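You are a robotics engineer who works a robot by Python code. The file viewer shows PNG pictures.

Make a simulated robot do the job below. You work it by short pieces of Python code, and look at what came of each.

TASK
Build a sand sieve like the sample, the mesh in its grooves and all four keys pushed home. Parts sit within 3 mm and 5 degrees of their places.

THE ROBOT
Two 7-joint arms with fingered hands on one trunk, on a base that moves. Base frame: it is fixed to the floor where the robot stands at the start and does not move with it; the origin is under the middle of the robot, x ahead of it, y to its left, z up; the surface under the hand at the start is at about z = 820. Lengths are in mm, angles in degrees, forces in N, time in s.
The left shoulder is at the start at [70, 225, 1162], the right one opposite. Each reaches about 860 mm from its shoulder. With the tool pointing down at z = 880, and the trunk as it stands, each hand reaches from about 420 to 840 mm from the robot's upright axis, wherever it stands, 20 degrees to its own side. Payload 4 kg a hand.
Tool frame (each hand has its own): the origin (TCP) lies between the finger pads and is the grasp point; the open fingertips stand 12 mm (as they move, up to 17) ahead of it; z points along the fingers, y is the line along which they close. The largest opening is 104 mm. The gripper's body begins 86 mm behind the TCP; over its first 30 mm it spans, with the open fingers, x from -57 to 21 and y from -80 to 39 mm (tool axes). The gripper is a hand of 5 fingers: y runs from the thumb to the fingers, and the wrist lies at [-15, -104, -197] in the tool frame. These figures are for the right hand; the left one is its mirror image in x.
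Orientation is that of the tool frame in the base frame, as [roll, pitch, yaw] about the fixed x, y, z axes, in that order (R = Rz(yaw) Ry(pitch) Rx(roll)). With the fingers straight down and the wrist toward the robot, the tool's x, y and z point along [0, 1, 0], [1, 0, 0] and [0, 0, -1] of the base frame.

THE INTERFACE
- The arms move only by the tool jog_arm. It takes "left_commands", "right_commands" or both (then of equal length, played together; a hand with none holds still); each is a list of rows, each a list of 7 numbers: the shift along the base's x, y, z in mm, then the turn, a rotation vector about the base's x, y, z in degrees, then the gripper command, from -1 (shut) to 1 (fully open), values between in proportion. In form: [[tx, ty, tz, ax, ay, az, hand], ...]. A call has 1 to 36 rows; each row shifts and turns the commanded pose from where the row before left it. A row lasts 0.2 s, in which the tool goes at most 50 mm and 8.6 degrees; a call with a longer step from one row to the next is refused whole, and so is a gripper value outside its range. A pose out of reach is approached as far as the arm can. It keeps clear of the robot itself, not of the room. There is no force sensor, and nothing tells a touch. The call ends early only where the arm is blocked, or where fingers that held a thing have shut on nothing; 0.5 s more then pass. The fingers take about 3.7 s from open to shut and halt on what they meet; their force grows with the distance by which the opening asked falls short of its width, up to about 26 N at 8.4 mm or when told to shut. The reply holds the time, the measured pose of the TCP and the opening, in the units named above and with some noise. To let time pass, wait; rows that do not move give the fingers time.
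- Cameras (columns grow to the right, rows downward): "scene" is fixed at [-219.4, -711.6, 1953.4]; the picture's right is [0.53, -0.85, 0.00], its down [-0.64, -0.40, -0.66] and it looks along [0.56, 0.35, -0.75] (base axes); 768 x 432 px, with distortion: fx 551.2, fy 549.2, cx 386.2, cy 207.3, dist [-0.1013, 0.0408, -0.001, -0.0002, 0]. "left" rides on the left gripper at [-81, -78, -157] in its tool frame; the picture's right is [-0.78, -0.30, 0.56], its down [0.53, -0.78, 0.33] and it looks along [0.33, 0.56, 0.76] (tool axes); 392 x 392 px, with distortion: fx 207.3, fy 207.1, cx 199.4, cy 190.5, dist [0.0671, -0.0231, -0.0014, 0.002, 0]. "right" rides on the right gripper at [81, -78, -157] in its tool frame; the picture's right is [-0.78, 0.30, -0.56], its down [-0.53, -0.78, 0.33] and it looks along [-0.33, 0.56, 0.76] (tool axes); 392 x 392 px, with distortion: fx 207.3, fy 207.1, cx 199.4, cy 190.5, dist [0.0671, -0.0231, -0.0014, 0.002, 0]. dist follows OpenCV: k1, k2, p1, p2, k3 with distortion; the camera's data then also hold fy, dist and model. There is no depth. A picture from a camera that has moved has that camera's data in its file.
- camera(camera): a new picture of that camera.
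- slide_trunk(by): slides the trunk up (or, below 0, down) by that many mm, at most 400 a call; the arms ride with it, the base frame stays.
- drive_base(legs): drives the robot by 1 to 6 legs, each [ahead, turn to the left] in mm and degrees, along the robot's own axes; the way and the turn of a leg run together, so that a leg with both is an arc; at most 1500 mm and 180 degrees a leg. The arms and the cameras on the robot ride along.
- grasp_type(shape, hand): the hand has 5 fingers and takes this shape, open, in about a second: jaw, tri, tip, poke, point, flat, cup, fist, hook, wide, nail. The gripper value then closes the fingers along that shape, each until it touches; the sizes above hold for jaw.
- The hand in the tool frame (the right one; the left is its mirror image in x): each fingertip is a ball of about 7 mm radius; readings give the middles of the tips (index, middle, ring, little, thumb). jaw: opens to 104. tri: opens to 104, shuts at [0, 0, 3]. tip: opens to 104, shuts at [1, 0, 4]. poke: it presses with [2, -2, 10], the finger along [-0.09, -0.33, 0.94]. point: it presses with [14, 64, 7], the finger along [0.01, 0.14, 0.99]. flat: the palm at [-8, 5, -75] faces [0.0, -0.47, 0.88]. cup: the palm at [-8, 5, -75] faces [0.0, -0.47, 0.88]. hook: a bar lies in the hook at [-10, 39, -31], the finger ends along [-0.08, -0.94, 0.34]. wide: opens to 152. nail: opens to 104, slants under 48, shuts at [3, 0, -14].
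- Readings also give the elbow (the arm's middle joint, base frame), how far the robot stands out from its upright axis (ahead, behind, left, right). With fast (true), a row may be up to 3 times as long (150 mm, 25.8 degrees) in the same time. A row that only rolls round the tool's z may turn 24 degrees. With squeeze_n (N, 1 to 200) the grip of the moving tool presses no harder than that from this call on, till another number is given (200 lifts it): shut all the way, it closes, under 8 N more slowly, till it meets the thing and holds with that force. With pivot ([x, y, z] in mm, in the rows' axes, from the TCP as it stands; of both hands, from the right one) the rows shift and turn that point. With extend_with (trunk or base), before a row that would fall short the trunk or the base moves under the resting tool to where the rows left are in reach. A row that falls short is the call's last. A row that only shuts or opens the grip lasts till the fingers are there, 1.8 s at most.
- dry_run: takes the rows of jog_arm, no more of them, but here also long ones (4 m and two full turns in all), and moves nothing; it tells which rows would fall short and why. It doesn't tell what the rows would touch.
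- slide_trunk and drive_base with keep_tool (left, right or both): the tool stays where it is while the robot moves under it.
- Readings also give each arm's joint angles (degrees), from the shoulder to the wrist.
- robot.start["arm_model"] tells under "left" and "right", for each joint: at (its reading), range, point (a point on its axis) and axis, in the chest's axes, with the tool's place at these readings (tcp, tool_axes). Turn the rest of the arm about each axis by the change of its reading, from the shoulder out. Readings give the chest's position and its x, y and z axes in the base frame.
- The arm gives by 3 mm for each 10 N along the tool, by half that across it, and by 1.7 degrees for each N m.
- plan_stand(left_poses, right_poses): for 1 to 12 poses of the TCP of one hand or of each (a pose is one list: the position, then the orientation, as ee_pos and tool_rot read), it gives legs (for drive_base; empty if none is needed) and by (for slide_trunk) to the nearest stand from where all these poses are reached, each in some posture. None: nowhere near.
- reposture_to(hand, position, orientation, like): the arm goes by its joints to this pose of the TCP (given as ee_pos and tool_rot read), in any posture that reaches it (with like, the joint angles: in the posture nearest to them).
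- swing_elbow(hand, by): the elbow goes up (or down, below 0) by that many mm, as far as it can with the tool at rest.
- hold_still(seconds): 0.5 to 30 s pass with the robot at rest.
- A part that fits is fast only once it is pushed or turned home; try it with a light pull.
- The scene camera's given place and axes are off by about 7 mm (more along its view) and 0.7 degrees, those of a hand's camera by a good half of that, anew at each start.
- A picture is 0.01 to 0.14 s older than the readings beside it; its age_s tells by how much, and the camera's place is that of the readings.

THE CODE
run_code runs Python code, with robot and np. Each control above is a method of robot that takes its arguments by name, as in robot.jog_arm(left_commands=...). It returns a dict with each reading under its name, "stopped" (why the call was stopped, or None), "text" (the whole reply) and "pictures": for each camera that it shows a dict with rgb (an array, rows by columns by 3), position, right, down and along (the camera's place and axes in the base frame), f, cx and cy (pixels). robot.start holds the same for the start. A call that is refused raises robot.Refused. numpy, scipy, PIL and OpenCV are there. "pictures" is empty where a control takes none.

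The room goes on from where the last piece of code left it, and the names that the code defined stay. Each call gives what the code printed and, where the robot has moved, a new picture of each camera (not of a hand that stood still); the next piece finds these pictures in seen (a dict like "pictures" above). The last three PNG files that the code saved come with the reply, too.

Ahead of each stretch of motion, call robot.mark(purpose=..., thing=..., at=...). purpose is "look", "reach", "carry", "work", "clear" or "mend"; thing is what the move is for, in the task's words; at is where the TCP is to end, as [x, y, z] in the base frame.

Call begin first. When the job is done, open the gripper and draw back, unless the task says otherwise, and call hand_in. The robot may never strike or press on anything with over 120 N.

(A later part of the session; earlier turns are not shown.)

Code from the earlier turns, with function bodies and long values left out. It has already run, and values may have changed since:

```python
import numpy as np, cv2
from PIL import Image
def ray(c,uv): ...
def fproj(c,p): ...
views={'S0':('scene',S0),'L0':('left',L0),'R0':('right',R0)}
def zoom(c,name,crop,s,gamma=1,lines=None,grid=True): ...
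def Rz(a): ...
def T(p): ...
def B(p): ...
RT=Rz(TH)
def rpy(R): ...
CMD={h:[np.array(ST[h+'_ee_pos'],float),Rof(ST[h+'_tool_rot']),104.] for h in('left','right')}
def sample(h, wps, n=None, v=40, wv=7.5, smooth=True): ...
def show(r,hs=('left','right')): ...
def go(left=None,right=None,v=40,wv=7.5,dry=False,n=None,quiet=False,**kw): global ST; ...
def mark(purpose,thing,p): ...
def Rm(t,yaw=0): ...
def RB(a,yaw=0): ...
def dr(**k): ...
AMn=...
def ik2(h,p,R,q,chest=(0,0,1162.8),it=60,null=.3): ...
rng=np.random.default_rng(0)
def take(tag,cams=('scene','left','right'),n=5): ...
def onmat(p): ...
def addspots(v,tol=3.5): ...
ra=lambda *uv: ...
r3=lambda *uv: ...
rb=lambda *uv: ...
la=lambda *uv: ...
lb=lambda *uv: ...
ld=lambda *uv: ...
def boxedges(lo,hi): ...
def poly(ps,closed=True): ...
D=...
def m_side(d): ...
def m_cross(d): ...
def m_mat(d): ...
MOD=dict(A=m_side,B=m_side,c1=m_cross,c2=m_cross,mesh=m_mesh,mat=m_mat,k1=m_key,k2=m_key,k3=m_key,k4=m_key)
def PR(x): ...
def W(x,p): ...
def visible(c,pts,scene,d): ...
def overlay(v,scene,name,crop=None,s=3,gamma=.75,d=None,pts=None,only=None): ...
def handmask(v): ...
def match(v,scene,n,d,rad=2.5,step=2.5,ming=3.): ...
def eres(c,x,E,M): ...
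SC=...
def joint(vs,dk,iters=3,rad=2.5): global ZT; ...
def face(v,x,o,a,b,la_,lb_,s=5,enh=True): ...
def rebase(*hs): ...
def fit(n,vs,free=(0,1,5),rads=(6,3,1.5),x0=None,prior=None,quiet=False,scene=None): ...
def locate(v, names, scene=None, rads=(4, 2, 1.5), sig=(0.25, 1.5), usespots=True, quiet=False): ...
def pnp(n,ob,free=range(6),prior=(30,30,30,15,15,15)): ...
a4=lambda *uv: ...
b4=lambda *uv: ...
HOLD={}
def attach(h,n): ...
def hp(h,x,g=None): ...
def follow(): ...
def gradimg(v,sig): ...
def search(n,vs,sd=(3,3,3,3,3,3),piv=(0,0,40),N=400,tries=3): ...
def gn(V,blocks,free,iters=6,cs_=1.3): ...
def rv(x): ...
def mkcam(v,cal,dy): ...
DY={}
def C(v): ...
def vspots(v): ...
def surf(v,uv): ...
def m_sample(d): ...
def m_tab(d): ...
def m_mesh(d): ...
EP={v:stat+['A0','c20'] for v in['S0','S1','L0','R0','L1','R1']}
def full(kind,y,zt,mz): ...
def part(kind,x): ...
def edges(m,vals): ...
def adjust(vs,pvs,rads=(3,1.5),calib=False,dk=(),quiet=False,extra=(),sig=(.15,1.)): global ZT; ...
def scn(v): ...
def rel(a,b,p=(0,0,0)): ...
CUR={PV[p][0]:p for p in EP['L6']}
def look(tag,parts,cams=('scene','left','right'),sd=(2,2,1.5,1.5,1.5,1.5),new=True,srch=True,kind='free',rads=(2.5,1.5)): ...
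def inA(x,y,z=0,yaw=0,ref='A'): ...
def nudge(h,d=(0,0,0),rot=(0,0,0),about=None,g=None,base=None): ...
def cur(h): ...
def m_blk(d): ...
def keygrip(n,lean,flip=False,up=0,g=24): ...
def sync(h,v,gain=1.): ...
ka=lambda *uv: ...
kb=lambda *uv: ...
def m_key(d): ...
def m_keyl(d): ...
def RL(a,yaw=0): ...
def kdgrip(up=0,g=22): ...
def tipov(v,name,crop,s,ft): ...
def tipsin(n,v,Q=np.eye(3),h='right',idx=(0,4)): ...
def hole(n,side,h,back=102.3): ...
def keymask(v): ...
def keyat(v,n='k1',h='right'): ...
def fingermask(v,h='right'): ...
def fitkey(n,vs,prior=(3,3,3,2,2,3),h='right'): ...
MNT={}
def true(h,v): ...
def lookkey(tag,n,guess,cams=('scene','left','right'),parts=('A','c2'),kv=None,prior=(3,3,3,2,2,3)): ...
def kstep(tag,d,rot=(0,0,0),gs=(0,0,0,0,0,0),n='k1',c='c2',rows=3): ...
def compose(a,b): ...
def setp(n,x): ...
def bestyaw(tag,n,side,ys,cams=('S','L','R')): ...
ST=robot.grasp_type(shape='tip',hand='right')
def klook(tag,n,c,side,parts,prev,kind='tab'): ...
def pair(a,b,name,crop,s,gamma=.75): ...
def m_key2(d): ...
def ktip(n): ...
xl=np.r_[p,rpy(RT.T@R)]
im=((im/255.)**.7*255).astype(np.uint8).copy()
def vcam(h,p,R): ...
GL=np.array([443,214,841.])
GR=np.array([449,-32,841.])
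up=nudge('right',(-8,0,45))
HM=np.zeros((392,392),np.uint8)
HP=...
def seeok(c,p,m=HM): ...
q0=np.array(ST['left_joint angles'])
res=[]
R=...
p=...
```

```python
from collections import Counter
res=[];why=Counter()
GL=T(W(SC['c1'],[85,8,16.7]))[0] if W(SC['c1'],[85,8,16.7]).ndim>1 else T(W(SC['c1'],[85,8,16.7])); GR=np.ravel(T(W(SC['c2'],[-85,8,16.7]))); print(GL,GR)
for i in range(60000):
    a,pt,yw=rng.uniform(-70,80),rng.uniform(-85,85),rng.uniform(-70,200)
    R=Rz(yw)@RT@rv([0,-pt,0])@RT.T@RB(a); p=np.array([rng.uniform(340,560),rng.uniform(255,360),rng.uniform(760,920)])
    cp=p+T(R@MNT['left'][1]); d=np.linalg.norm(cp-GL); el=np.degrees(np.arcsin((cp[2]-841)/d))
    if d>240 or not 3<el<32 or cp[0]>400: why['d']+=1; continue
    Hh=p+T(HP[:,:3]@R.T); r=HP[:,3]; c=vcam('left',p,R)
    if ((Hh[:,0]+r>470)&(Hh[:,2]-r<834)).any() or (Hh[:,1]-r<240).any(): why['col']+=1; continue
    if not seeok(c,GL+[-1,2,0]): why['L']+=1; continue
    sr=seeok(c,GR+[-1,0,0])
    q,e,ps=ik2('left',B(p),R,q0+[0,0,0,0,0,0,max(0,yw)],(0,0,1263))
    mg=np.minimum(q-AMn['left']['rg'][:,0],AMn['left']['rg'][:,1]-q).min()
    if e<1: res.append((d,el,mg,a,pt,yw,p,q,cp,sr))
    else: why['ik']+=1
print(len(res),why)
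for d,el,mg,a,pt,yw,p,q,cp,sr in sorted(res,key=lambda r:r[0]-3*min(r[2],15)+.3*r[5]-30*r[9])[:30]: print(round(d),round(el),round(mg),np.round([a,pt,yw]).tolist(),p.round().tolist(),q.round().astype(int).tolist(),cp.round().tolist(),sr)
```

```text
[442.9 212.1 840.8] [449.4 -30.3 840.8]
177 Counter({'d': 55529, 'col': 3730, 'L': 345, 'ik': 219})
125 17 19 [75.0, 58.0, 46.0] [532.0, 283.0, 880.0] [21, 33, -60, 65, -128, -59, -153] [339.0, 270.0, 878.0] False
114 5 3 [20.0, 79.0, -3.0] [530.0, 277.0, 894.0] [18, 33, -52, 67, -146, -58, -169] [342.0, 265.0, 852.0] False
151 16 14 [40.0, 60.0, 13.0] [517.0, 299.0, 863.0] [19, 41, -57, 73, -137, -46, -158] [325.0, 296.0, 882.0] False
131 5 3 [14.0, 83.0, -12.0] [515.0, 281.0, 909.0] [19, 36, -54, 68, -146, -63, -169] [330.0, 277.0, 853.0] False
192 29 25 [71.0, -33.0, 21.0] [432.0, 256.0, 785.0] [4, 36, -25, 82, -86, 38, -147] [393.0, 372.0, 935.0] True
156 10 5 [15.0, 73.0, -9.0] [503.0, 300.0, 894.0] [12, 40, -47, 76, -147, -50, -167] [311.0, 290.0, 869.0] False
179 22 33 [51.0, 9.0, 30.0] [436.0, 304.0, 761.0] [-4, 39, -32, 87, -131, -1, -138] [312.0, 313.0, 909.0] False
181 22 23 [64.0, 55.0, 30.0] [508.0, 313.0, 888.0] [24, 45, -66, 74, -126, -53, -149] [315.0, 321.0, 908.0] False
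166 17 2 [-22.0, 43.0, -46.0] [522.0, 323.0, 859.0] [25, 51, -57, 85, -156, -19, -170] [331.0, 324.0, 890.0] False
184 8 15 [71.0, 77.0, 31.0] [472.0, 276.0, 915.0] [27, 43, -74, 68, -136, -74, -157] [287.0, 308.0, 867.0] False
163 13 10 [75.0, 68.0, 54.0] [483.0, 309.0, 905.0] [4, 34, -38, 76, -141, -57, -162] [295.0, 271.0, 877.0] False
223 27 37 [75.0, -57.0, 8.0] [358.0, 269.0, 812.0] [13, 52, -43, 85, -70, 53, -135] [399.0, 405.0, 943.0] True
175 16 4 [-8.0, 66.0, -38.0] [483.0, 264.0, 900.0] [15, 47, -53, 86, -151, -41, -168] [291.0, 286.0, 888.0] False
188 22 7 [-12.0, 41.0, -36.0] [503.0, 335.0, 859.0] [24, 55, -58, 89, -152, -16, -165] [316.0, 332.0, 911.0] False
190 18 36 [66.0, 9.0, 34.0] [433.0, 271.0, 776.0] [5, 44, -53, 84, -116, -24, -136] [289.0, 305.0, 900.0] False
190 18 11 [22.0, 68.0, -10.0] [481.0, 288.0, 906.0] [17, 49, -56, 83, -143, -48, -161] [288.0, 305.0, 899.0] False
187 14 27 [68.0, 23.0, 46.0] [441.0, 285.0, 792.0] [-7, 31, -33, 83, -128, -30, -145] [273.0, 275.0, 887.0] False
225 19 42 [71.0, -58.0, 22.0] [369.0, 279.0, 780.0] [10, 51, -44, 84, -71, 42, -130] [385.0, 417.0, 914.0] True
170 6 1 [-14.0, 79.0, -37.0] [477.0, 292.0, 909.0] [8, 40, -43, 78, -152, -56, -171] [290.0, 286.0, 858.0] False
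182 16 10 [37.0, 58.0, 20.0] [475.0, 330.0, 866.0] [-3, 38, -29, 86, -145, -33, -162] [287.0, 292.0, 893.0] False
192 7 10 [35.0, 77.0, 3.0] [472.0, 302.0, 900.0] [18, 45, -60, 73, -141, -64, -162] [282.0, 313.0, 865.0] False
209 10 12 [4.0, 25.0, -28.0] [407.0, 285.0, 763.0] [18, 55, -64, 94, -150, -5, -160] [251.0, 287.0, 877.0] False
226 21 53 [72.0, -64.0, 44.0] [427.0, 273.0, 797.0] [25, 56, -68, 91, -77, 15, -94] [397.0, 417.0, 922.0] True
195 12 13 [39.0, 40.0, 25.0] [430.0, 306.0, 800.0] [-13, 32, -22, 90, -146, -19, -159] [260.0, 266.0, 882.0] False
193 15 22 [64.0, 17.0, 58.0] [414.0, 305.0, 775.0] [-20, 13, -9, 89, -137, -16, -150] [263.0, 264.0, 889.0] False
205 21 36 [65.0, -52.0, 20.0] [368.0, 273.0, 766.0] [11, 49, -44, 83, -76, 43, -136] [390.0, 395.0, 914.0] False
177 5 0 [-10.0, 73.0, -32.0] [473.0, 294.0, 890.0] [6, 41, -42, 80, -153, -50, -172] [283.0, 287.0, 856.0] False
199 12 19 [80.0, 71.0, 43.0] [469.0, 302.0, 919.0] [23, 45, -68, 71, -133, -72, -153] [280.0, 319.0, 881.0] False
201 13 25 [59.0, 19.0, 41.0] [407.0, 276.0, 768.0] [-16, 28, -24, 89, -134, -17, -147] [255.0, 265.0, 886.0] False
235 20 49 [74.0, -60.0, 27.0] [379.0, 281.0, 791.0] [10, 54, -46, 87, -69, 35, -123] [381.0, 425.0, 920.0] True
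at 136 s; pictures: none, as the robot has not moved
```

```python
def RLk(a,pt,yw): return Rz(yw)@RT@rv([0,-pt,0])@RT.T@RB(a)
res=[];why=Counter()
for i in range(60000):
    a,pt,yw=rng.uniform(35,100),rng.uniform(-70,20),rng.uniform(-20,70)
    R=RLk(a,pt,yw); p=np.array([rng.uniform(330,460),rng.uniform(220,330),rng.uniform(740,860)])
    cp=p+T(R@MNT['left'][1]); d=np.linalg.norm(cp-GL); el=np.degrees(np.arcsin((cp[2]-841)/d))
    if d>225 or not 12<el<28 or cp[0]>390: why['d']+=1; continue
    Hh=p+T(HP[:,:3]@R.T); r=HP[:,3]
    if ((Hh[:,0]+r>462)&(Hh[:,2]-r<840)).any() or ((Hh[:,1]-r<268)&(Hh[:,2]+r>805)).any(): why['col']+=1; continue
    c=vcam('left',p,R)
    if not (seeok(c,GL+[-1,2,0]) and seeok(c,GR+[-1,0,0])): why['L']+=1; continue
    q,e,ps=ik2('left',B(p),R,q0+[0,0,0,0,0,0,max(0,yw)],(0,0,1273))
    mg=np.minimum(q-AMn['left']['rg'][:,0],AMn['left']['rg'][:,1]-q).min()
    if e<1: res.append((d,el,mg,a,pt,yw,p,q,cp,fproj(c,B([GL,GR])).round().tolist()))
print(len(res),why)
for d,el,mg,a,pt,yw,p,q,cp,sr in sorted(res,key=lambda r:r[0]-2*min(r[2],25)+.4*r[8][0]-min(r[7][5],25))[:14]: print(round(d),round(el),round(mg),np.round([a,pt,yw]).tolist(),p.round().tolist(),q.round().astype(int).tolist(),cp.round().tolist(),sr)
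```

```text
100 Counter({'d': 53972, 'col': 4196, 'L': 1537})
182 13 16 [86.0, -36.0, 33.0] [433.0, 237.0, 760.0] [-9, 13, -5, 78, -87, 34, -156] [344.0, 359.0, 881.0] [[305.0, 257.0], [339.0, 369.0]]
200 21 25 [78.0, -35.0, 29.0] [409.0, 250.0, 777.0] [-8, 29, -16, 85, -87, 32, -147] [345.0, 370.0, 914.0] [[296.0, 229.0], [356.0, 323.0]]
186 20 45 [72.0, -41.0, 35.0] [415.0, 251.0, 760.0] [3, 42, -41, 85, -86, 16, -127] [362.0, 366.0, 906.0] [[319.0, 253.0], [376.0, 357.0]]
208 13 42 [75.0, -53.0, 30.0] [352.0, 243.0, 752.0] [-5, 43, -34, 87, -79, 28, -130] [331.0, 381.0, 887.0] [[365.0, 206.0], [373.0, 301.0]]
212 13 30 [80.0, -43.0, 32.0] [383.0, 251.0, 759.0] [-12, 28, -15, 85, -86, 32, -142] [323.0, 379.0, 890.0] [[328.0, 226.0], [353.0, 327.0]]
197 24 30 [74.0, -50.0, 10.0] [340.0, 238.0, 782.0] [0, 44, -32, 86, -79, 48, -142] [359.0, 372.0, 920.0] [[319.0, 142.0], [376.0, 216.0]]
185 27 54 [65.0, -52.0, 31.0] [384.0, 241.0, 776.0] [20, 53, -64, 90, -80, 21, -116] [381.0, 366.0, 924.0] [[314.0, 217.0], [375.0, 302.0]]
201 16 33 [82.0, -55.0, 9.0] [333.0, 234.0, 774.0] [-3, 41, -28, 84, -76, 50, -139] [351.0, 382.0, 897.0] [[343.0, 151.0], [364.0, 228.0]]
214 16 26 [80.0, -45.0, 18.0] [343.0, 236.0, 770.0] [-12, 32, -15, 87, -84, 44, -146] [319.0, 376.0, 902.0] [[327.0, 160.0], [359.0, 251.0]]
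197 15 47 [74.0, -48.0, 35.0] [391.0, 250.0, 754.0] [-1, 42, -38, 86, -83, 19, -125] [348.0, 377.0, 894.0] [[337.0, 245.0], [364.0, 343.0]]
194 25 25 [74.0, -47.0, 5.0] [345.0, 240.0, 783.0] [2, 40, -28, 83, -81, 55, -147] [369.0, 372.0, 923.0] [[308.0, 138.0], [374.0, 200.0]]
198 15 55 [70.0, -63.0, 32.0] [356.0, 241.0, 764.0] [11, 52, -56, 89, -72, 26, -117] [361.0, 385.0, 893.0] [[355.0, 223.0], [361.0, 301.0]]
194 21 30 [74.0, -36.0, 32.0] [432.0, 264.0, 767.0] [-1, 33, -24, 81, -87, 29, -142] [372.0, 379.0, 911.0] [[309.0, 267.0], [375.0, 356.0]]
215 14 46 [73.0, -55.0, 31.0] [340.0, 244.0, 759.0] [-4, 48, -39, 91, -78, 25, -126] [323.0, 382.0, 894.0] [[365.0, 196.0], [373.0, 293.0]]
at 136 s; pictures: none, as the robot has not moved
```

```python
mark('clear','key 2',cur('right')[0]+[0,0,110])
go(right=[(None,None,24)],n=1,quiet=True); HOLD.pop('right')
ST=robot.slide_trunk(by=110)
for h in CMD: CMD[h][0]=CMD[h][0]+[0,0,110]
show(ST)
ST=robot.grasp_type(shape='tri',hand='right'); CMD['right'][2]=ST['right_width']
take(73); DY['L73']=DY['L72'].copy(); DY['R73']=DY['R62'].copy(); setp('k2',hole('c1',-1,0,102))
look(73,['A','c1','c2','k2'],new=False,srch=False,kind={'A':'tab','c1':'tab','c2':'tab'})
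print(rel('c1','k2'),rel('A','c1',(-131,0,39)),rel('A','c2',(131,0,39)),rel('A','c1',(131,0,39))[0],rel('A','c2',(-131,0,39))[0])
overlay('L73',SC,'l.png',crop=(200,180,330,310),s=7)
```

```text
left T [614.  308.3 983.6] err [ 2.   0.3 -1.4] rot [-0.3  0.2 -0. ] w 25.1 q [61, 42, -66, 68, -76, 43, -172]
right T [639.2 225.2 994.8] err [ 0.2 -0.  -1.9] rot [-0.  -0.1 -0.3] w 23.5 q [69, 0, -60, 51, 70, -60, -46]
t 139.6 chest [-0.4, 0.6, 1271.3] stopped None
L73 [0.11, 0.0, -0.07, 0.56, -2.69, 1.99]; R73 [0.14, 0.04, 0.06, -1.74, 1.55, -0.14]; 
A_73 [624.2, 94.97, 824.11, 0.0, 0.0, 1.23] sd [0.11, 0.21, 0.05] [('S73', 51, 0.14), ('L73', 117, 0.09), ('R73', 69, 0.06)]
c1_73 [527.71, 221.15, 824.11, 0.0, 0.0, 181.32] sd [0.3, 0.11, 0.07] [('S73', 47, 0.23), ('L73', 116, 0.1), ('R73', 93, 0.23)]
c2_73 [534.14, -36.17, 824.11, 0.0, 0.0, 1.35] sd [0.63, 0.2, 0.18] [('S73', 68, 0.08), ('L73', 23, 0.06)]
k2_73 [629.83, 223.48, 873.69, -0.94, -1.15, 361.85] sd [0.86, 0.68, 0.73, 1.53, 2.47, 2.13] [('L73', 6, 0.23), ('R73', 14, 0.15)]
(array([-102.2,    0. ,   49.6]), array([  -0.9,   -1.2, -179.5])) (array([ 37.2, 128.4,  39. ]), array([   0. ,    0. , -179.9])) (array([  38.2, -128.9,   39. ]), array([0. , 0. , 0.1])) [-224.8  128.    39. ] [-223.8 -129.5   39. ]
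at 141 s; pictures: scene, right, left, l.png
```

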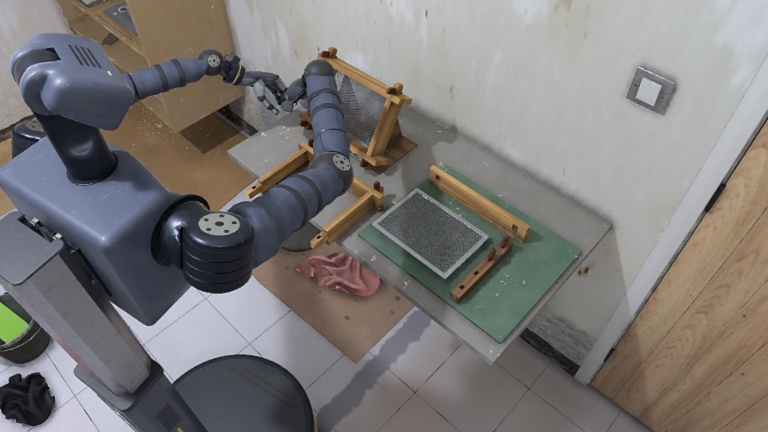

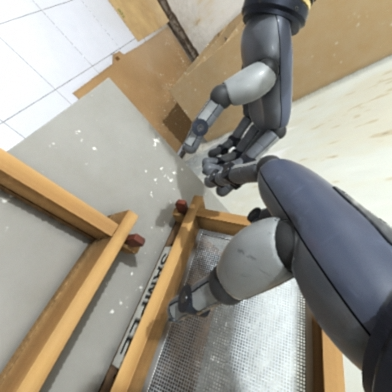

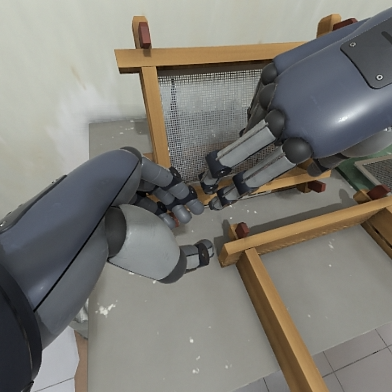

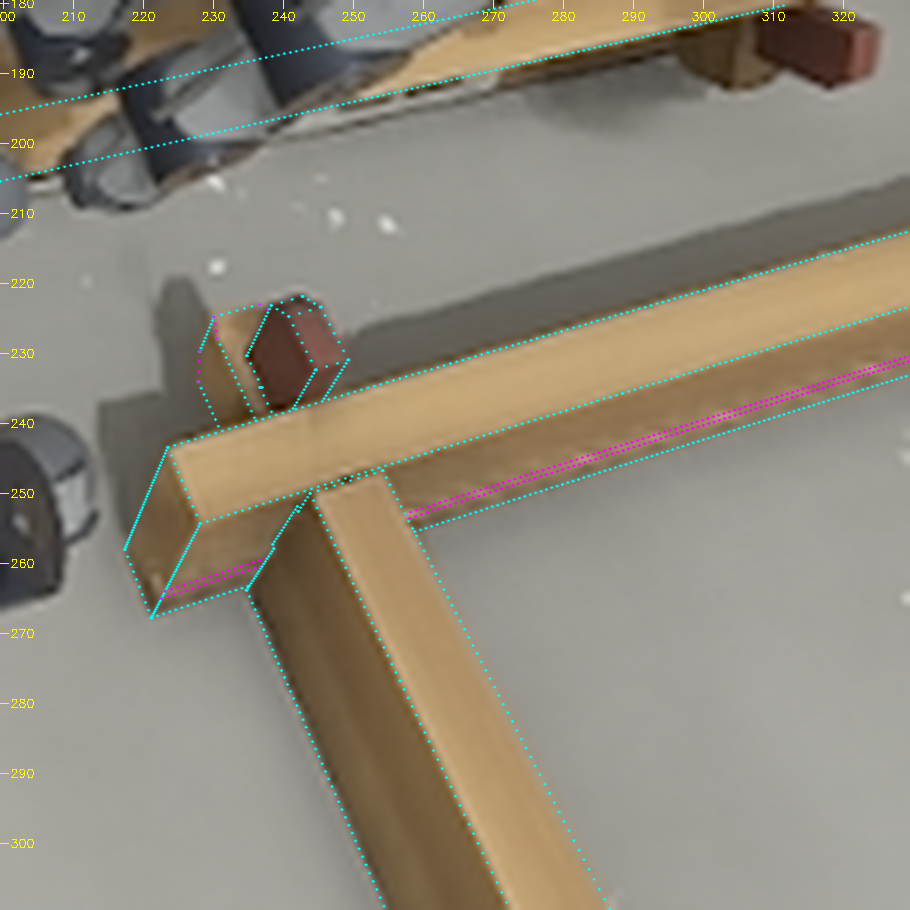

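```python
def boxdist(P,names):
    out={}
    for n in names:
        x=SC[n]; q=(P-x[:3])@PR(x); bs=MOD[n](D)[1] if n!='tab' else [((0,-500,-30),(600,500,0))]
        out[n]=np.min([np.linalg.norm(np.maximum(0,np.maximum(np.array(lo)-q,q-np.array(hi))),axis=1) for lo,hi in bs],0)
    return out
def clear(h,wps,names=('tab','c1','c2','A','sample','k1','k2'),n=60):
    rows,_=sample(h,wps,n,40,7.5); p=CMD[h][0].copy(); R=CMD[h][1].copy(); best={}
    Hp=HP[:,:3]*([1,1,1] if h=='left' else [-1,1,1])
    for i,r in enumerate(rows):
        p=p+r[:3]; R=rv(r[3:6])@R
        for k,d in boxdist(T(p+Hp@R.T),names).items():
            m=(d-HP[:,3]); 
            if k not in best or m.min()<best[k][0]: best[k]=(round(float(m.min())),i,int(m.argmin()))
    print(h,best)
PSI=12
RLv=RLk(76,-45,15)
wl=[([560,330,975],None,24),([400,320,880],RLk(66,-35,12),24),([350,238,778],RLv,24)]
wr=[([610,120,995],None,80),([540,-120,960],Rm(70,-30),30),([520,-238,890],Rm(30,PSI),13),([535,-234,860],Rm(30,PSI),13)]
clear('left',wl); clear('right',wr,('tab','c1','c2','A','sample','k1','mesh','mat')); dr(left=wl,right=wr); print(sample('right',wr,None,40,7.5))
```

```text
left {'tab': (51, 30, 3), 'c1': (54, 50, 0), 'c2': (272, 59, 8), 'A': (103, 0, 1), 'sample': (70, 0, 2), 'k1': (337, 0, 0), 'k2': (106, 0, 0)}
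right {'tab': (11, 59, 0), 'c1': (102, 2, 0), 'c2': (69, 28, 1), 'A': (91, 22, 2), 'sample': (99, 15, 2), 'k1': (84, 21, 8), 'mesh': (17, 59, 8), 'mat': (3, 59, 0)}
    every row is in reach
20
at 143 s; pictures: scene
```

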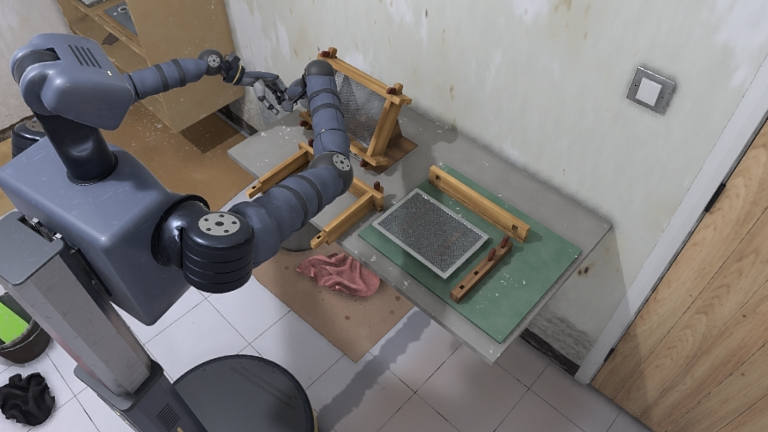

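```python
wr[-1]=([535,-234,863],Rm(30,PSI),13)
mark('reach','mesh',[580,-232,855])
go(left=wl,right=wr,n=25,squeeze_n=14)
take(74)
DY['L74']=np.zeros(6); DY['R74']=np.zeros(6)
for v in ('L74','R74','S74'): EP[v]=list(CUR.values())
adjust(['L74','R74'],[],(5,3,2))
look(74,['mesh'],new=False,srch=False)
print(true('right','R74')[0],cur('right')[0],tipsin('mesh','R74',idx=(0,1,4)))
overlay('R74',SC,'r.png',s=2.5);overlay('L74',SC,'l.png',s=2.5)
```

```text
left T [351.5 238.7 778.8] err [1.5 0.7 0.8] rot [-0.1  0.2  0.5] w 25.1 q [14, 54, -61, 87, -46, 25, -160]
right T [ 534.7 -234.3  863.9] err [-0.3 -0.3  0.9] rot [ 0.2 -0.1 -0. ] w 11.6 q [40, 70, -76, 116, 39, -54, -120]
t 148.9 chest [-0.5, 0.3, 1271.6] stopped None
L74 [-0.03, 0.02, -0.1, 1.01, -4.75, 1.18]; R74 [-0.12, 0.04, 0.12, 2.21, 0.73, -0.04]; 
L74 [-0.04, 0.03, -0.09, 1.0, -4.83, 1.17]; R74 [-0.08, 0.05, 0.15, 2.25, 0.6, -0.15]; 
mesh_74 [647.88, -217.91, 853.62, 0.04, 0.11, -0.21] sd [0.17, 0.08, 0.17, 0.07, 0.06, 0.06] [('S74', 151, 0.11), ('R74', 267, 0.15)]
[ 537.1 -236.1  863. ] [ 535. -234.  863.] [[-111.3  -27.3   -4.1]
 [-115.5  -10.4   -3.8]
 [-101.5  -16.5   19.9]]
at 149 s; pictures: scene, right, left, r.png, l.png
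```

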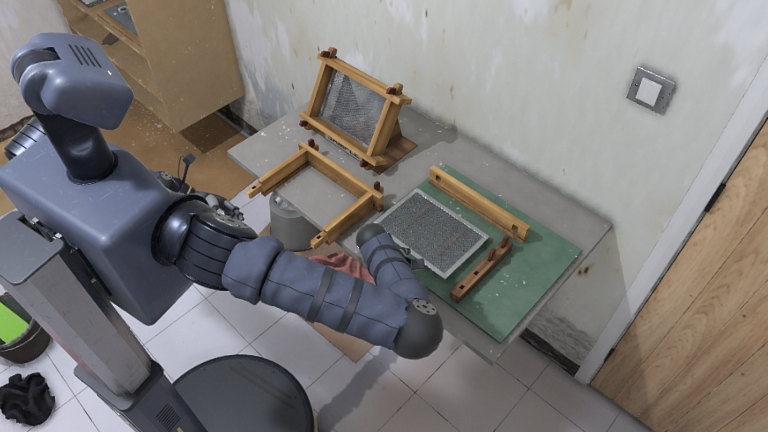

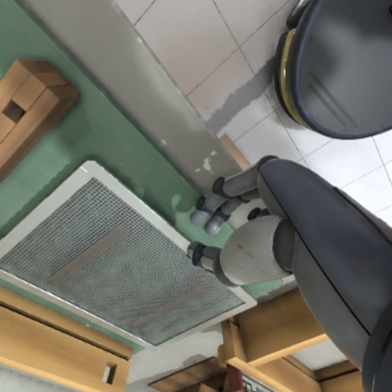

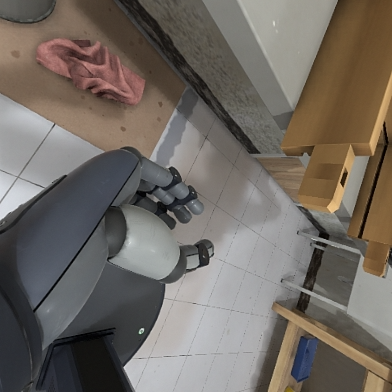

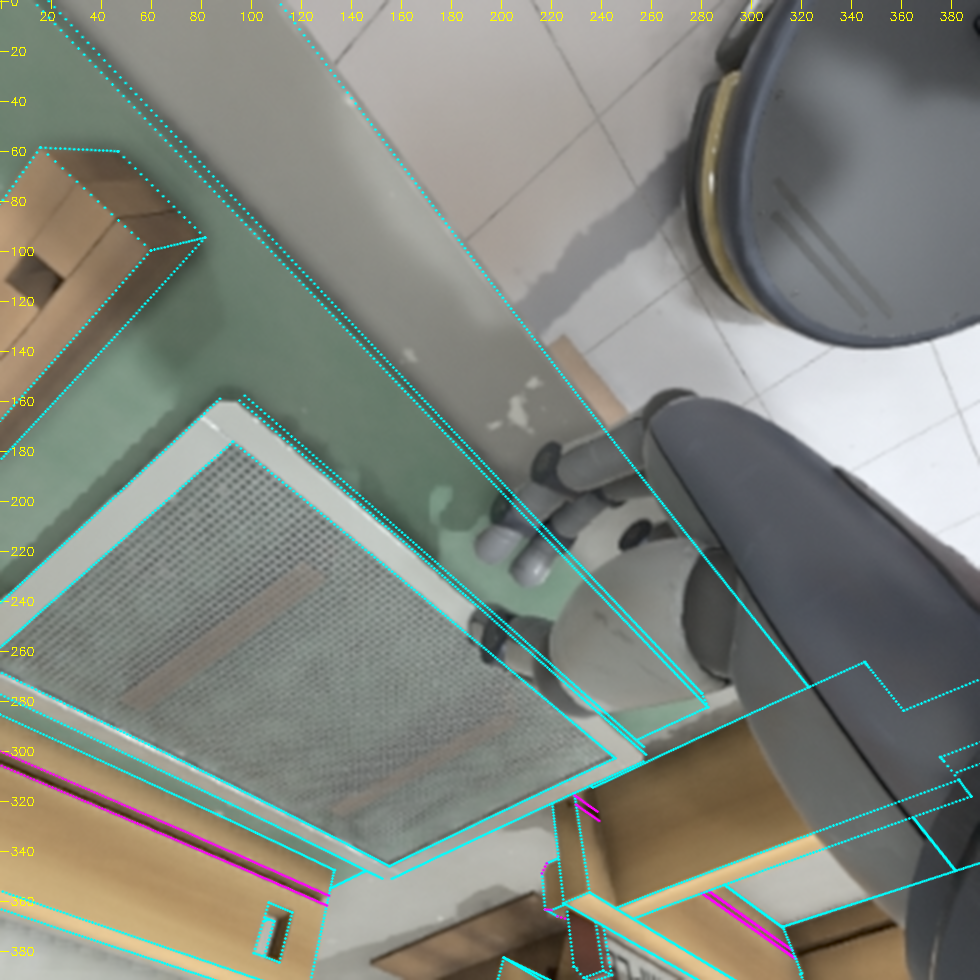

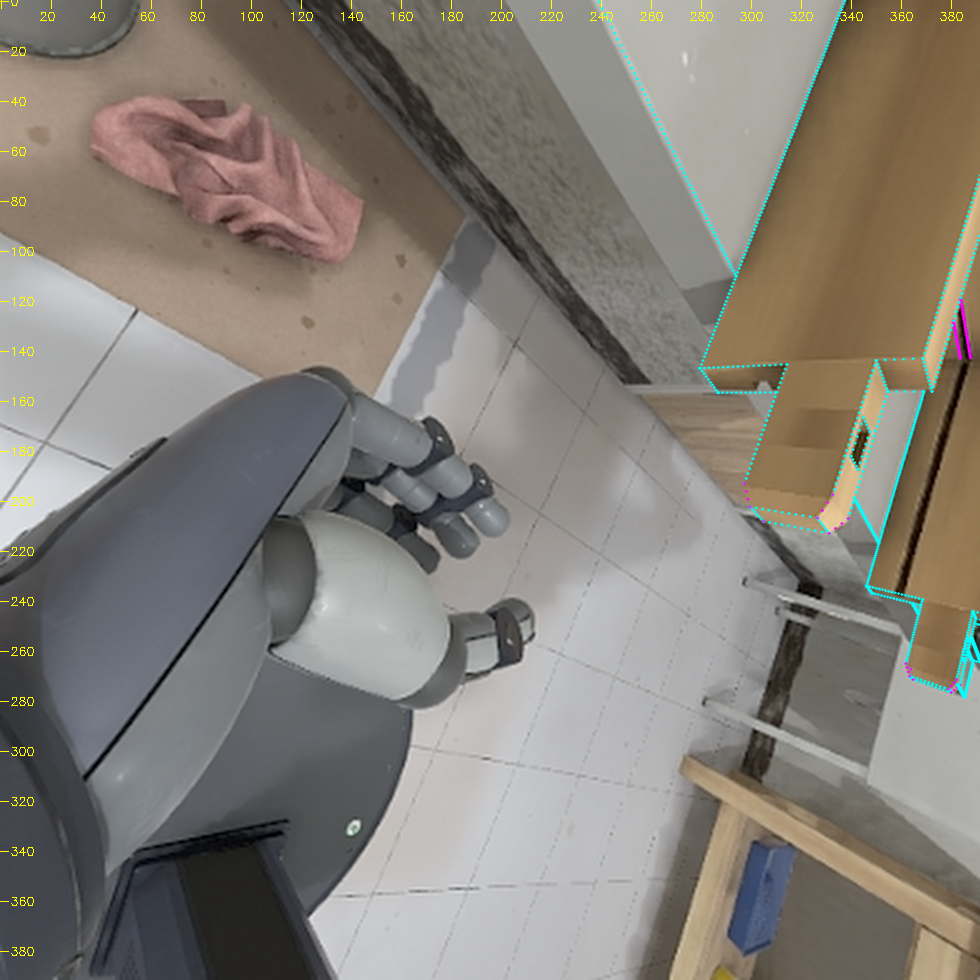

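```python
go(right=[nudge('right',(7,1,-8.3)),nudge('right',(42,3,-8.3))],v=9)
take(75,('scene','right')); DY['R75']=DY['R74'].copy()
look(75,['mesh'],cams=('scene','right'),new=False,srch=False)
print(true('right','R75')[0],cur('right')[0],tipsin('mesh','R75',idx=(0,1,4)),ST['right_fingertips'])
zoom(C('R75'),'r.png',(150,170,290,300),7,.7)
```

```text
left T [350.9 239.1 779.3] err [0.9 1.1 1.3] rot [-0.1  0.1  0.4] w 25.1 q [14, 54, -61, 87, -46, 25, -160]
right T [ 575.8 -231.   857.2] err [-1.2 -0.   2.5] rot [0.2 0.8 0.1] w 11.8 q [44, 66, -75, 107, 45, -54, -127]
t 150.6 chest [0.1, 1.2, 1273.5] stopped None
R75 [-0.06, -0.07, 0.1, 1.28, -0.9, 0.4]; 
mesh_75 [652.54, -214.52, 851.94, 0.88, -0.33, 0.77] sd [0.36, 0.1, 0.26, 0.12, 0.1, 0.11] [('S75', 107, 0.37), ('R75', 187, 0.24)]
[ 576.4 -233.1  857.9] [ 577.  -231.   854.7] [[-78.1 -26.9  -7.1]
 [-81.3  -9.4  -6.3]
 [-65.8 -15.2  17.3]] [[8.8, 13.7, 4.1], [-9.0, 12.7, 3.9], [-25.1, -6.9, -55.4], [-36.2, -8.0, -60.9], [-0.1, -14.7, 3.7]]
at 151 s; pictures: scene, right, r.png
```

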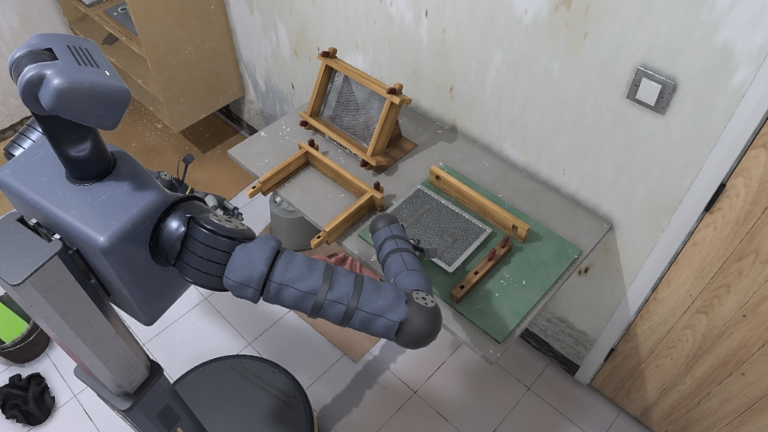

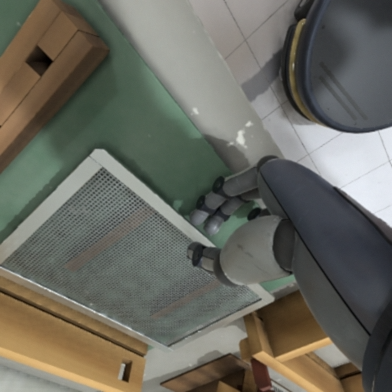

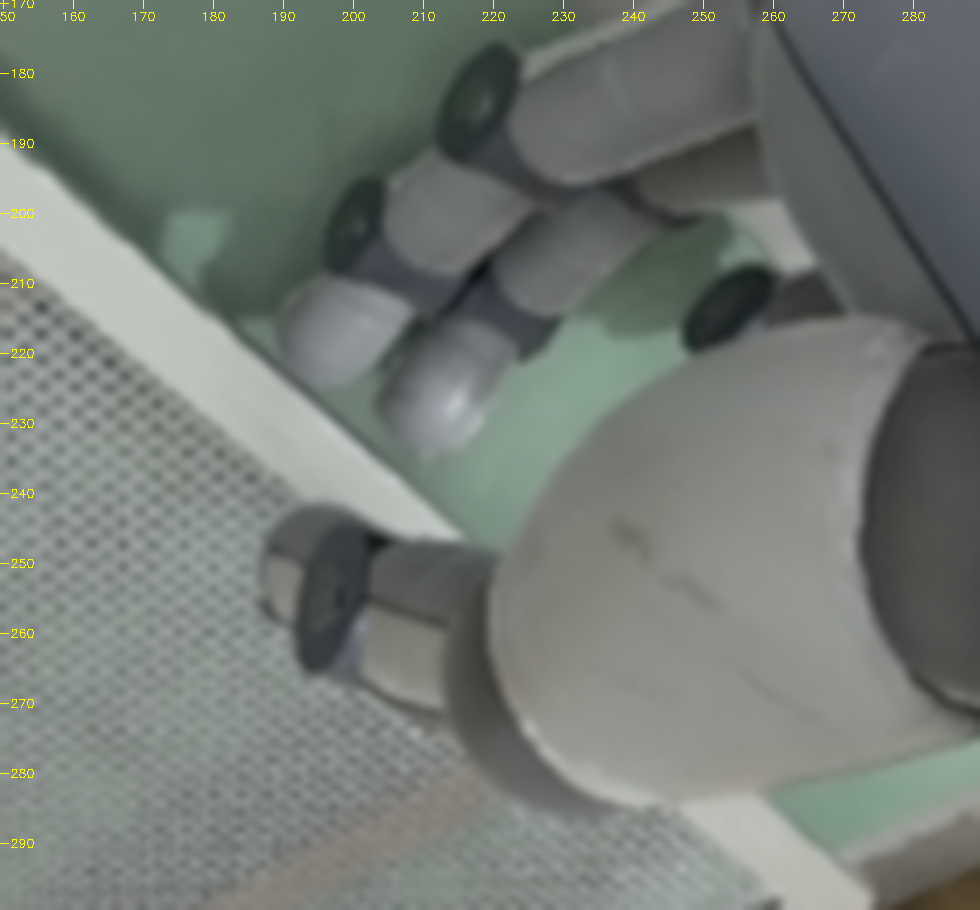

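```python
setp('mesh',[672,-216,853.7,0,0,0.5])
search('mesh',['S75','R75'],sd=(4,3,.3,.2,.2,2),piv=(0,0,0)); setp('mesh',SC['mesh'])
look(75,['mesh'],cams=('scene','right'),new=False,srch=False)
print(true('right','R75')[0],cur('right')[0],tipsin('mesh','R75',idx=(0,1,4)))
overlay('R75',SC,'r.png',s=2.5)
p,R=true('right','R75'); xr=np.r_[p,rpy(RT.T@R)]
for nm,uv in (('tip',(197,217)),('DIP hub',(200,202)),('PIP hub',(218,185))):
    o,d=ray(C('R75'),uv); o=(o-B(p))@R; d=d@R
    for x in ((8.8,) if nm=='tip' else (17,19,21)): print(nm,(o+d*(x-o[0])/d[0]).round(1))
print(ST['text'])
```

```text
search mesh [669.4, -213.8, 853.6, -0.1, 0.2, 1.5] 124.3
R75 [-0.03, -0.11, 0.11, 1.31, -0.98, 0.29]; 
mesh_75 [667.77, -213.83, 853.47, 0.02, 0.2, 1.55] sd [0.16, 0.08, 0.15, 0.07, 0.06, 0.06] [('S75', 136, 0.12), ('R75', 265, 0.17)]
[ 576.4 -233.2  857.8] [ 577.  -231.   854.7] [[-93.6 -26.1  -9.9]
 [-96.6  -8.6  -8.9]
 [-81.4 -14.9  14.8]]
tip [ 8.8 10.3 -3. ]
DIP hub [ 17.   17.4 -15.7]
DIP hub [ 19.   14.5 -19.9]
DIP hub [ 21.   11.7 -24.2]
PIP hub [ 17.   26.7 -37.4]
PIP hub [ 19.   23.6 -40.9]
PIP hub [ 21.   20.5 -44.5]
time_s: 150.6
left_ee_pos: [393.2, 160.2, 779.3]
left_tool_rot: [-103.5, 43.2, 163.9]
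left_width: 25.1
left_shape: jaw
left_fingertips: [[-5.8, 19.2, 3.4], [10.4, 18.5, 3.6], [28.0, 20.0, 0.4], [43.0, 21.6, -12.0], [0.4, -20.4, 3.4]]
left_joint angles: [13.9, 54.0, -60.9, 87.0, -45.9, 24.8, -160.4]
left_elbow: [131.0, 483.1, 1071.0]
right_ee_pos: [514.6, -346.6, 857.2]
right_tool_rot: [-120.7, 0.4, -90.0]
right_width: 11.8
right_shape: tri
right_fingertips: [[8.8, 13.7, 4.1], [-9.0, 12.7, 3.9], [-25.1, -6.9, -55.4], [-36.2, -8.0, -60.9], [-0.1, -14.7, 3.7]]
right_joint angles: [43.5, 65.9, -75.1, 107.1, 44.8, -53.8, -127.2]
right_elbow: [176.7, -516.1, 1164.9]
right joints allow a turn about the tool's z of: [210.0, -140.0]
trunk travel left (down, up): [-768.0, 172.0]
robot x, y, heading: [-1.7, -1.5, -0.1]
stands out: [537.0, 270.0, 558.0, 590.0]
chest position: [0.1, 1.2, 1273.5]
chest axes: [[1.0, -0.0002, 0.0011], [0.0002, 1.0, -0.0006], [-0.0011, 0.0006, 1.0]]
at 151 s; pictures: r.png
```

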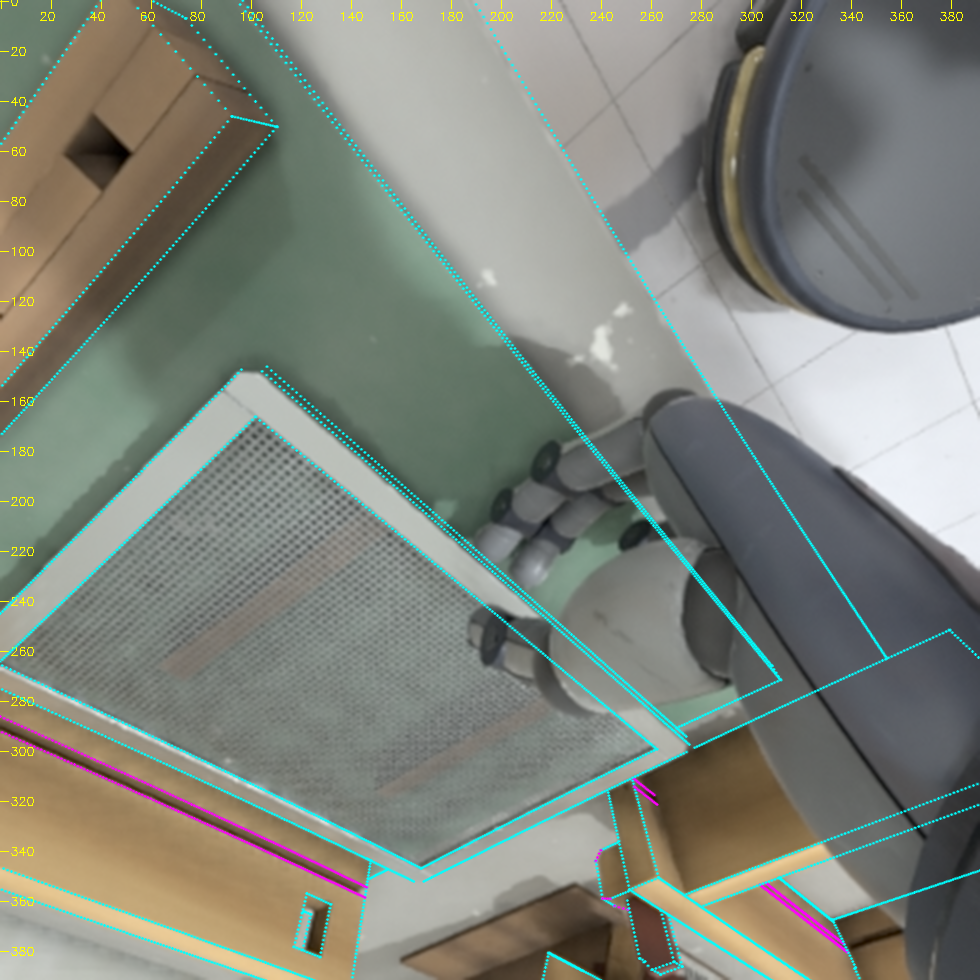

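```python
OFF=np.array([2.1,-2.1,0.3])
def scoop(x,z,t,w,ty=None,M=None,y=-23.5):
    M=SC['mesh'] if M is None else M; R=Rm(t,PSI); tip=M[:3]+Rz(M[5])@[x,y,z]
    return (tip-T(R@[8.8,(w/2+7.3) if ty is None else ty,4])-OFF,R,w)
mark('mend','mesh',scoop(-79,-12.3,39,20)[0])
go(right=[scoop(-102,-7,34,16),scoop(-102,-8.5,39,20),scoop(-100,-12.3,39,20)],n=6)
take(76,('scene','right')); DY['R76']=DY['R74'].copy()
look(76,['mesh'],cams=('scene','right'),new=False,srch=False)
print(true('right','R76')[0],cur('right')[0],tipsin('mesh','R76',idx=(0,1,4)),ST['right_fingertips'],ST['chest axes'])
zoom(C('R76'),'r.png',(150,170,290,300),7,.7)
```

```text
left T [349.9 239.2 778.7] err [-0.1  1.2  0.7] rot [0.1 0.2 0.2] w 25.1 q [14, 54, -61, 87, -46, 25, -160]
right T [ 572.9 -229.1  858.3] err [ 0.7 -1.4  1.5] rot [0.2 0.  0. ] w 19.2 q [48, 64, -75, 104, 55, -62, -134]
t 152.2 chest [-0.1, -0.9, 1272.2] stopped None
R76 [0.02, -0.29, 0.05, 1.85, -1.66, 0.06]; 
mesh_76 [667.35, -213.79, 854.25, -0.13, -0.18, 1.42] sd [0.14, 0.09, 0.18, 0.07, 0.07, 0.06] [('S76', 130, 0.12), ('R76', 234, 0.21)]
[ 573.6 -230.9  857.8] [ 572.1 -227.7  856.8] [[ -99.8  -24.8  -12. ]
 [-102.8   -7.   -11.8]
 [ -80.3  -12.1   15.8]] [[8.8, 17.0, 4.1], [-9.2, 16.6, 4.3], [-25.1, -6.9, -55.4], [-36.2, -8.0, -60.9], [-0.2, -18.2, 3.4]] [[1.0, -0.0001, -0.0003], [0.0001, 1.0, 0.0001], [0.0003, -0.0001, 1.0]]
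at 152 s; pictures: scene, right, r.png
```

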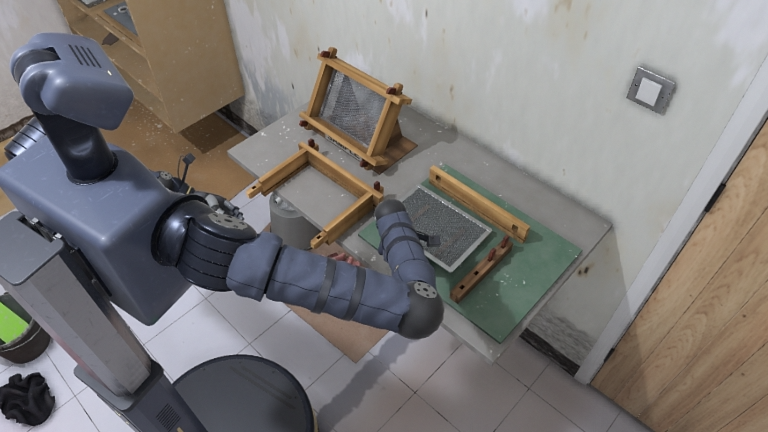

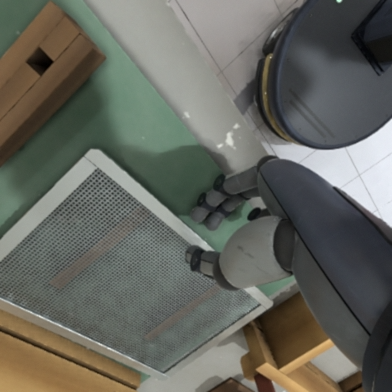

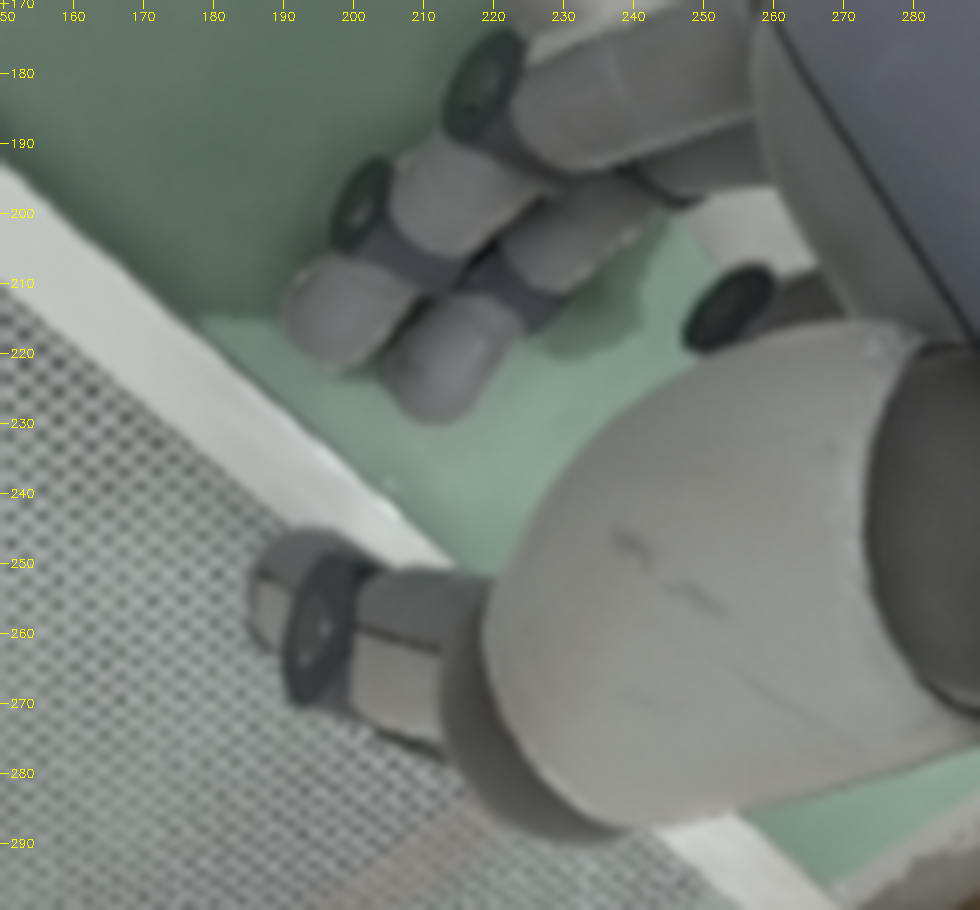

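```python
def mstep(tag,wps,n,cams=('scene','right'),guess=None,srch=False,sd=(2,2,2,1.5,1.5,1)):
    go(right=wps,n=n,quiet=True); take(tag,cams); follow()
    for k in cams[1:]: k=k[0].upper(); DY[k+str(tag)]=DY[[v for v in views if v[0]==k and v in DY and v!=k+str(tag)][-1]].copy()
    if guess is not None: SC['mesh']=np.array(guess,float)
    look(tag,['mesh'],cams=cams,new=False,srch=srch,sd=sd); v='R%d'%tag
    print(true('right',v)[0],cur('right')[0],tipsin('mesh',v,idx=(0,1,4)).round(1).tolist(),ST['right_width'],ST['chest axes'][2])
mark('reach','mesh',scoop(-79,-12.3,39,20)[0])
mstep(77,[nudge('right',(2,0,-1.1)),nudge('right',(13,.5,-1.1))],4)
zoom(C('R77'),'r.png',(150,170,290,300),7,.7)
```

```text
R77 [-0.04, -0.33, 0.09, 1.17, -0.32, -0.25]; 
mesh_77 [668.28, -213.8, 854.29, -0.12, -0.24, 1.46] sd [0.17, 0.1, 0.17, 0.07, 0.08, 0.06] [('S77', 129, 0.11), ('R77', 235, 0.17)]
[ 584.5 -230.1  856.1] [ 585.1 -227.2  855.7] [[-90.0, -24.1, -13.6], [-93.3, -7.1, -12.1], [-70.3, -11.4, 14.2]] 18.8 [-0.0005, 0.0003, 1.0]
at 153 s; pictures: scene, right, r.png
```

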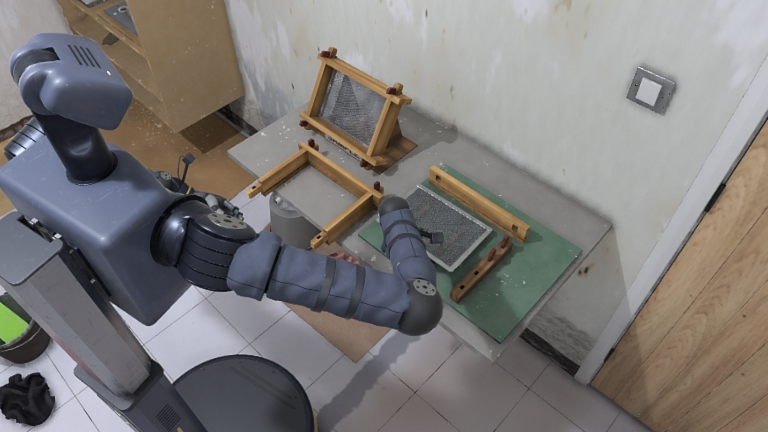

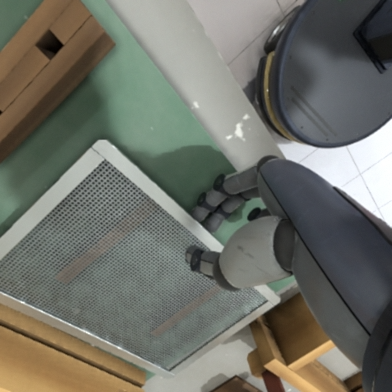

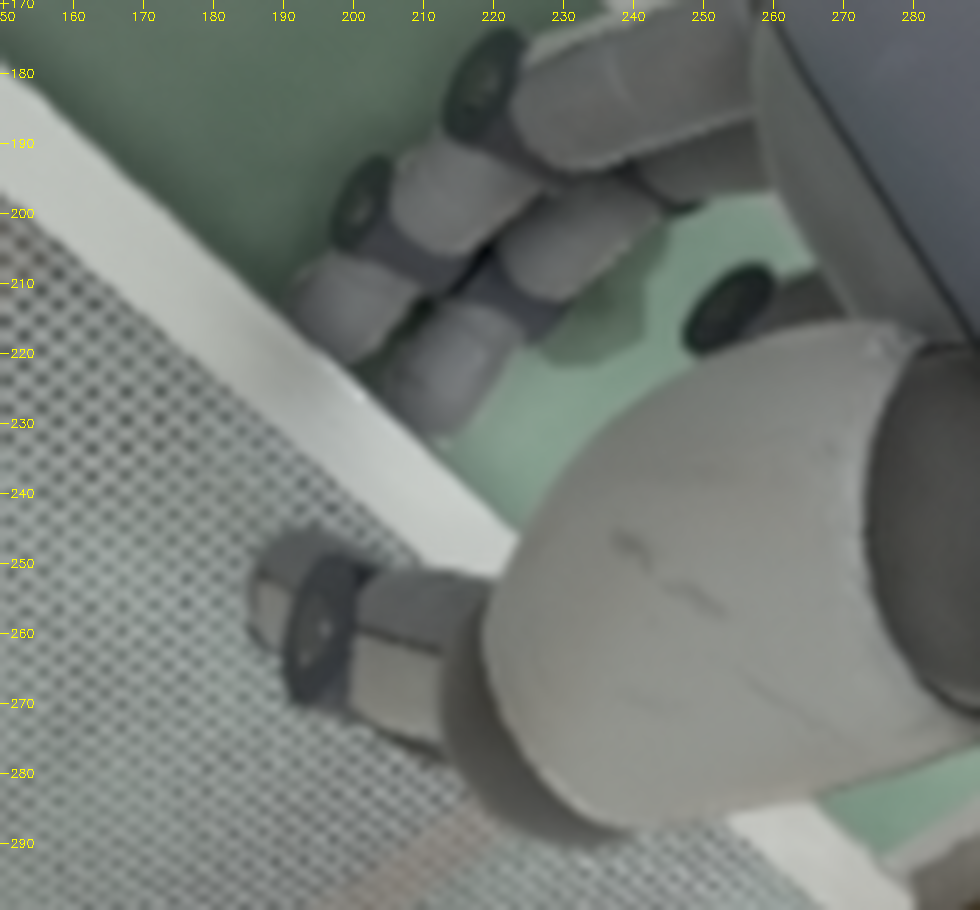

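```python
mstep(78,[nudge('right',(10,.3,0.2))],3)
zoom(C('R78'),'r.png',(150,170,290,300),7,.7)
def sfit(n,tag,free=(0,1,5),x0=None):
    sc=dict(SC); sc[n]=SC[n].copy() if x0 is None else np.array(x0,float); return fit(n,['S%d'%tag],free=free,rads=(2,1.5),scene=sc,quiet=True).round(2).tolist()
for t in (75,76,77,78): print(sfit('mesh',t,x0=[*SC['mesh'][:2],853.7,0,0,1.5] if t==78 else [668,-213.8,853.7,0,0,1.5]))
```

```text
R78 [0.02, -0.01, 0.13, 1.67, -0.59, 1.33]; 
mesh_78 [674.21, -212.9, 854.51, -0.02, 0.87, 2.39] sd [0.14, 0.09, 0.16, 0.07, 0.08, 0.06] [('S78', 123, 0.11), ('R78', 244, 0.16)]
[ 595.6 -230.3  857.3] [ 595.1 -226.9  855.9] [[-85.2, -23.2, -14.6], [-88.5, -7.5, -14.0], [-65.6, -11.6, 13.8]] 19.1 [-0.0003, 0.0003, 1.0]
[667.55, -213.52, 853.7, 0.0, 0.0, 1.42]
[667.72, -213.54, 853.7, 0.0, 0.0, 1.49]
[668.86, -213.48, 853.7, 0.0, 0.0, 1.58]
[673.93, -212.4, 853.7, 0.0, 0.0, 2.35]
at 154 s; pictures: scene, right, r.png
```

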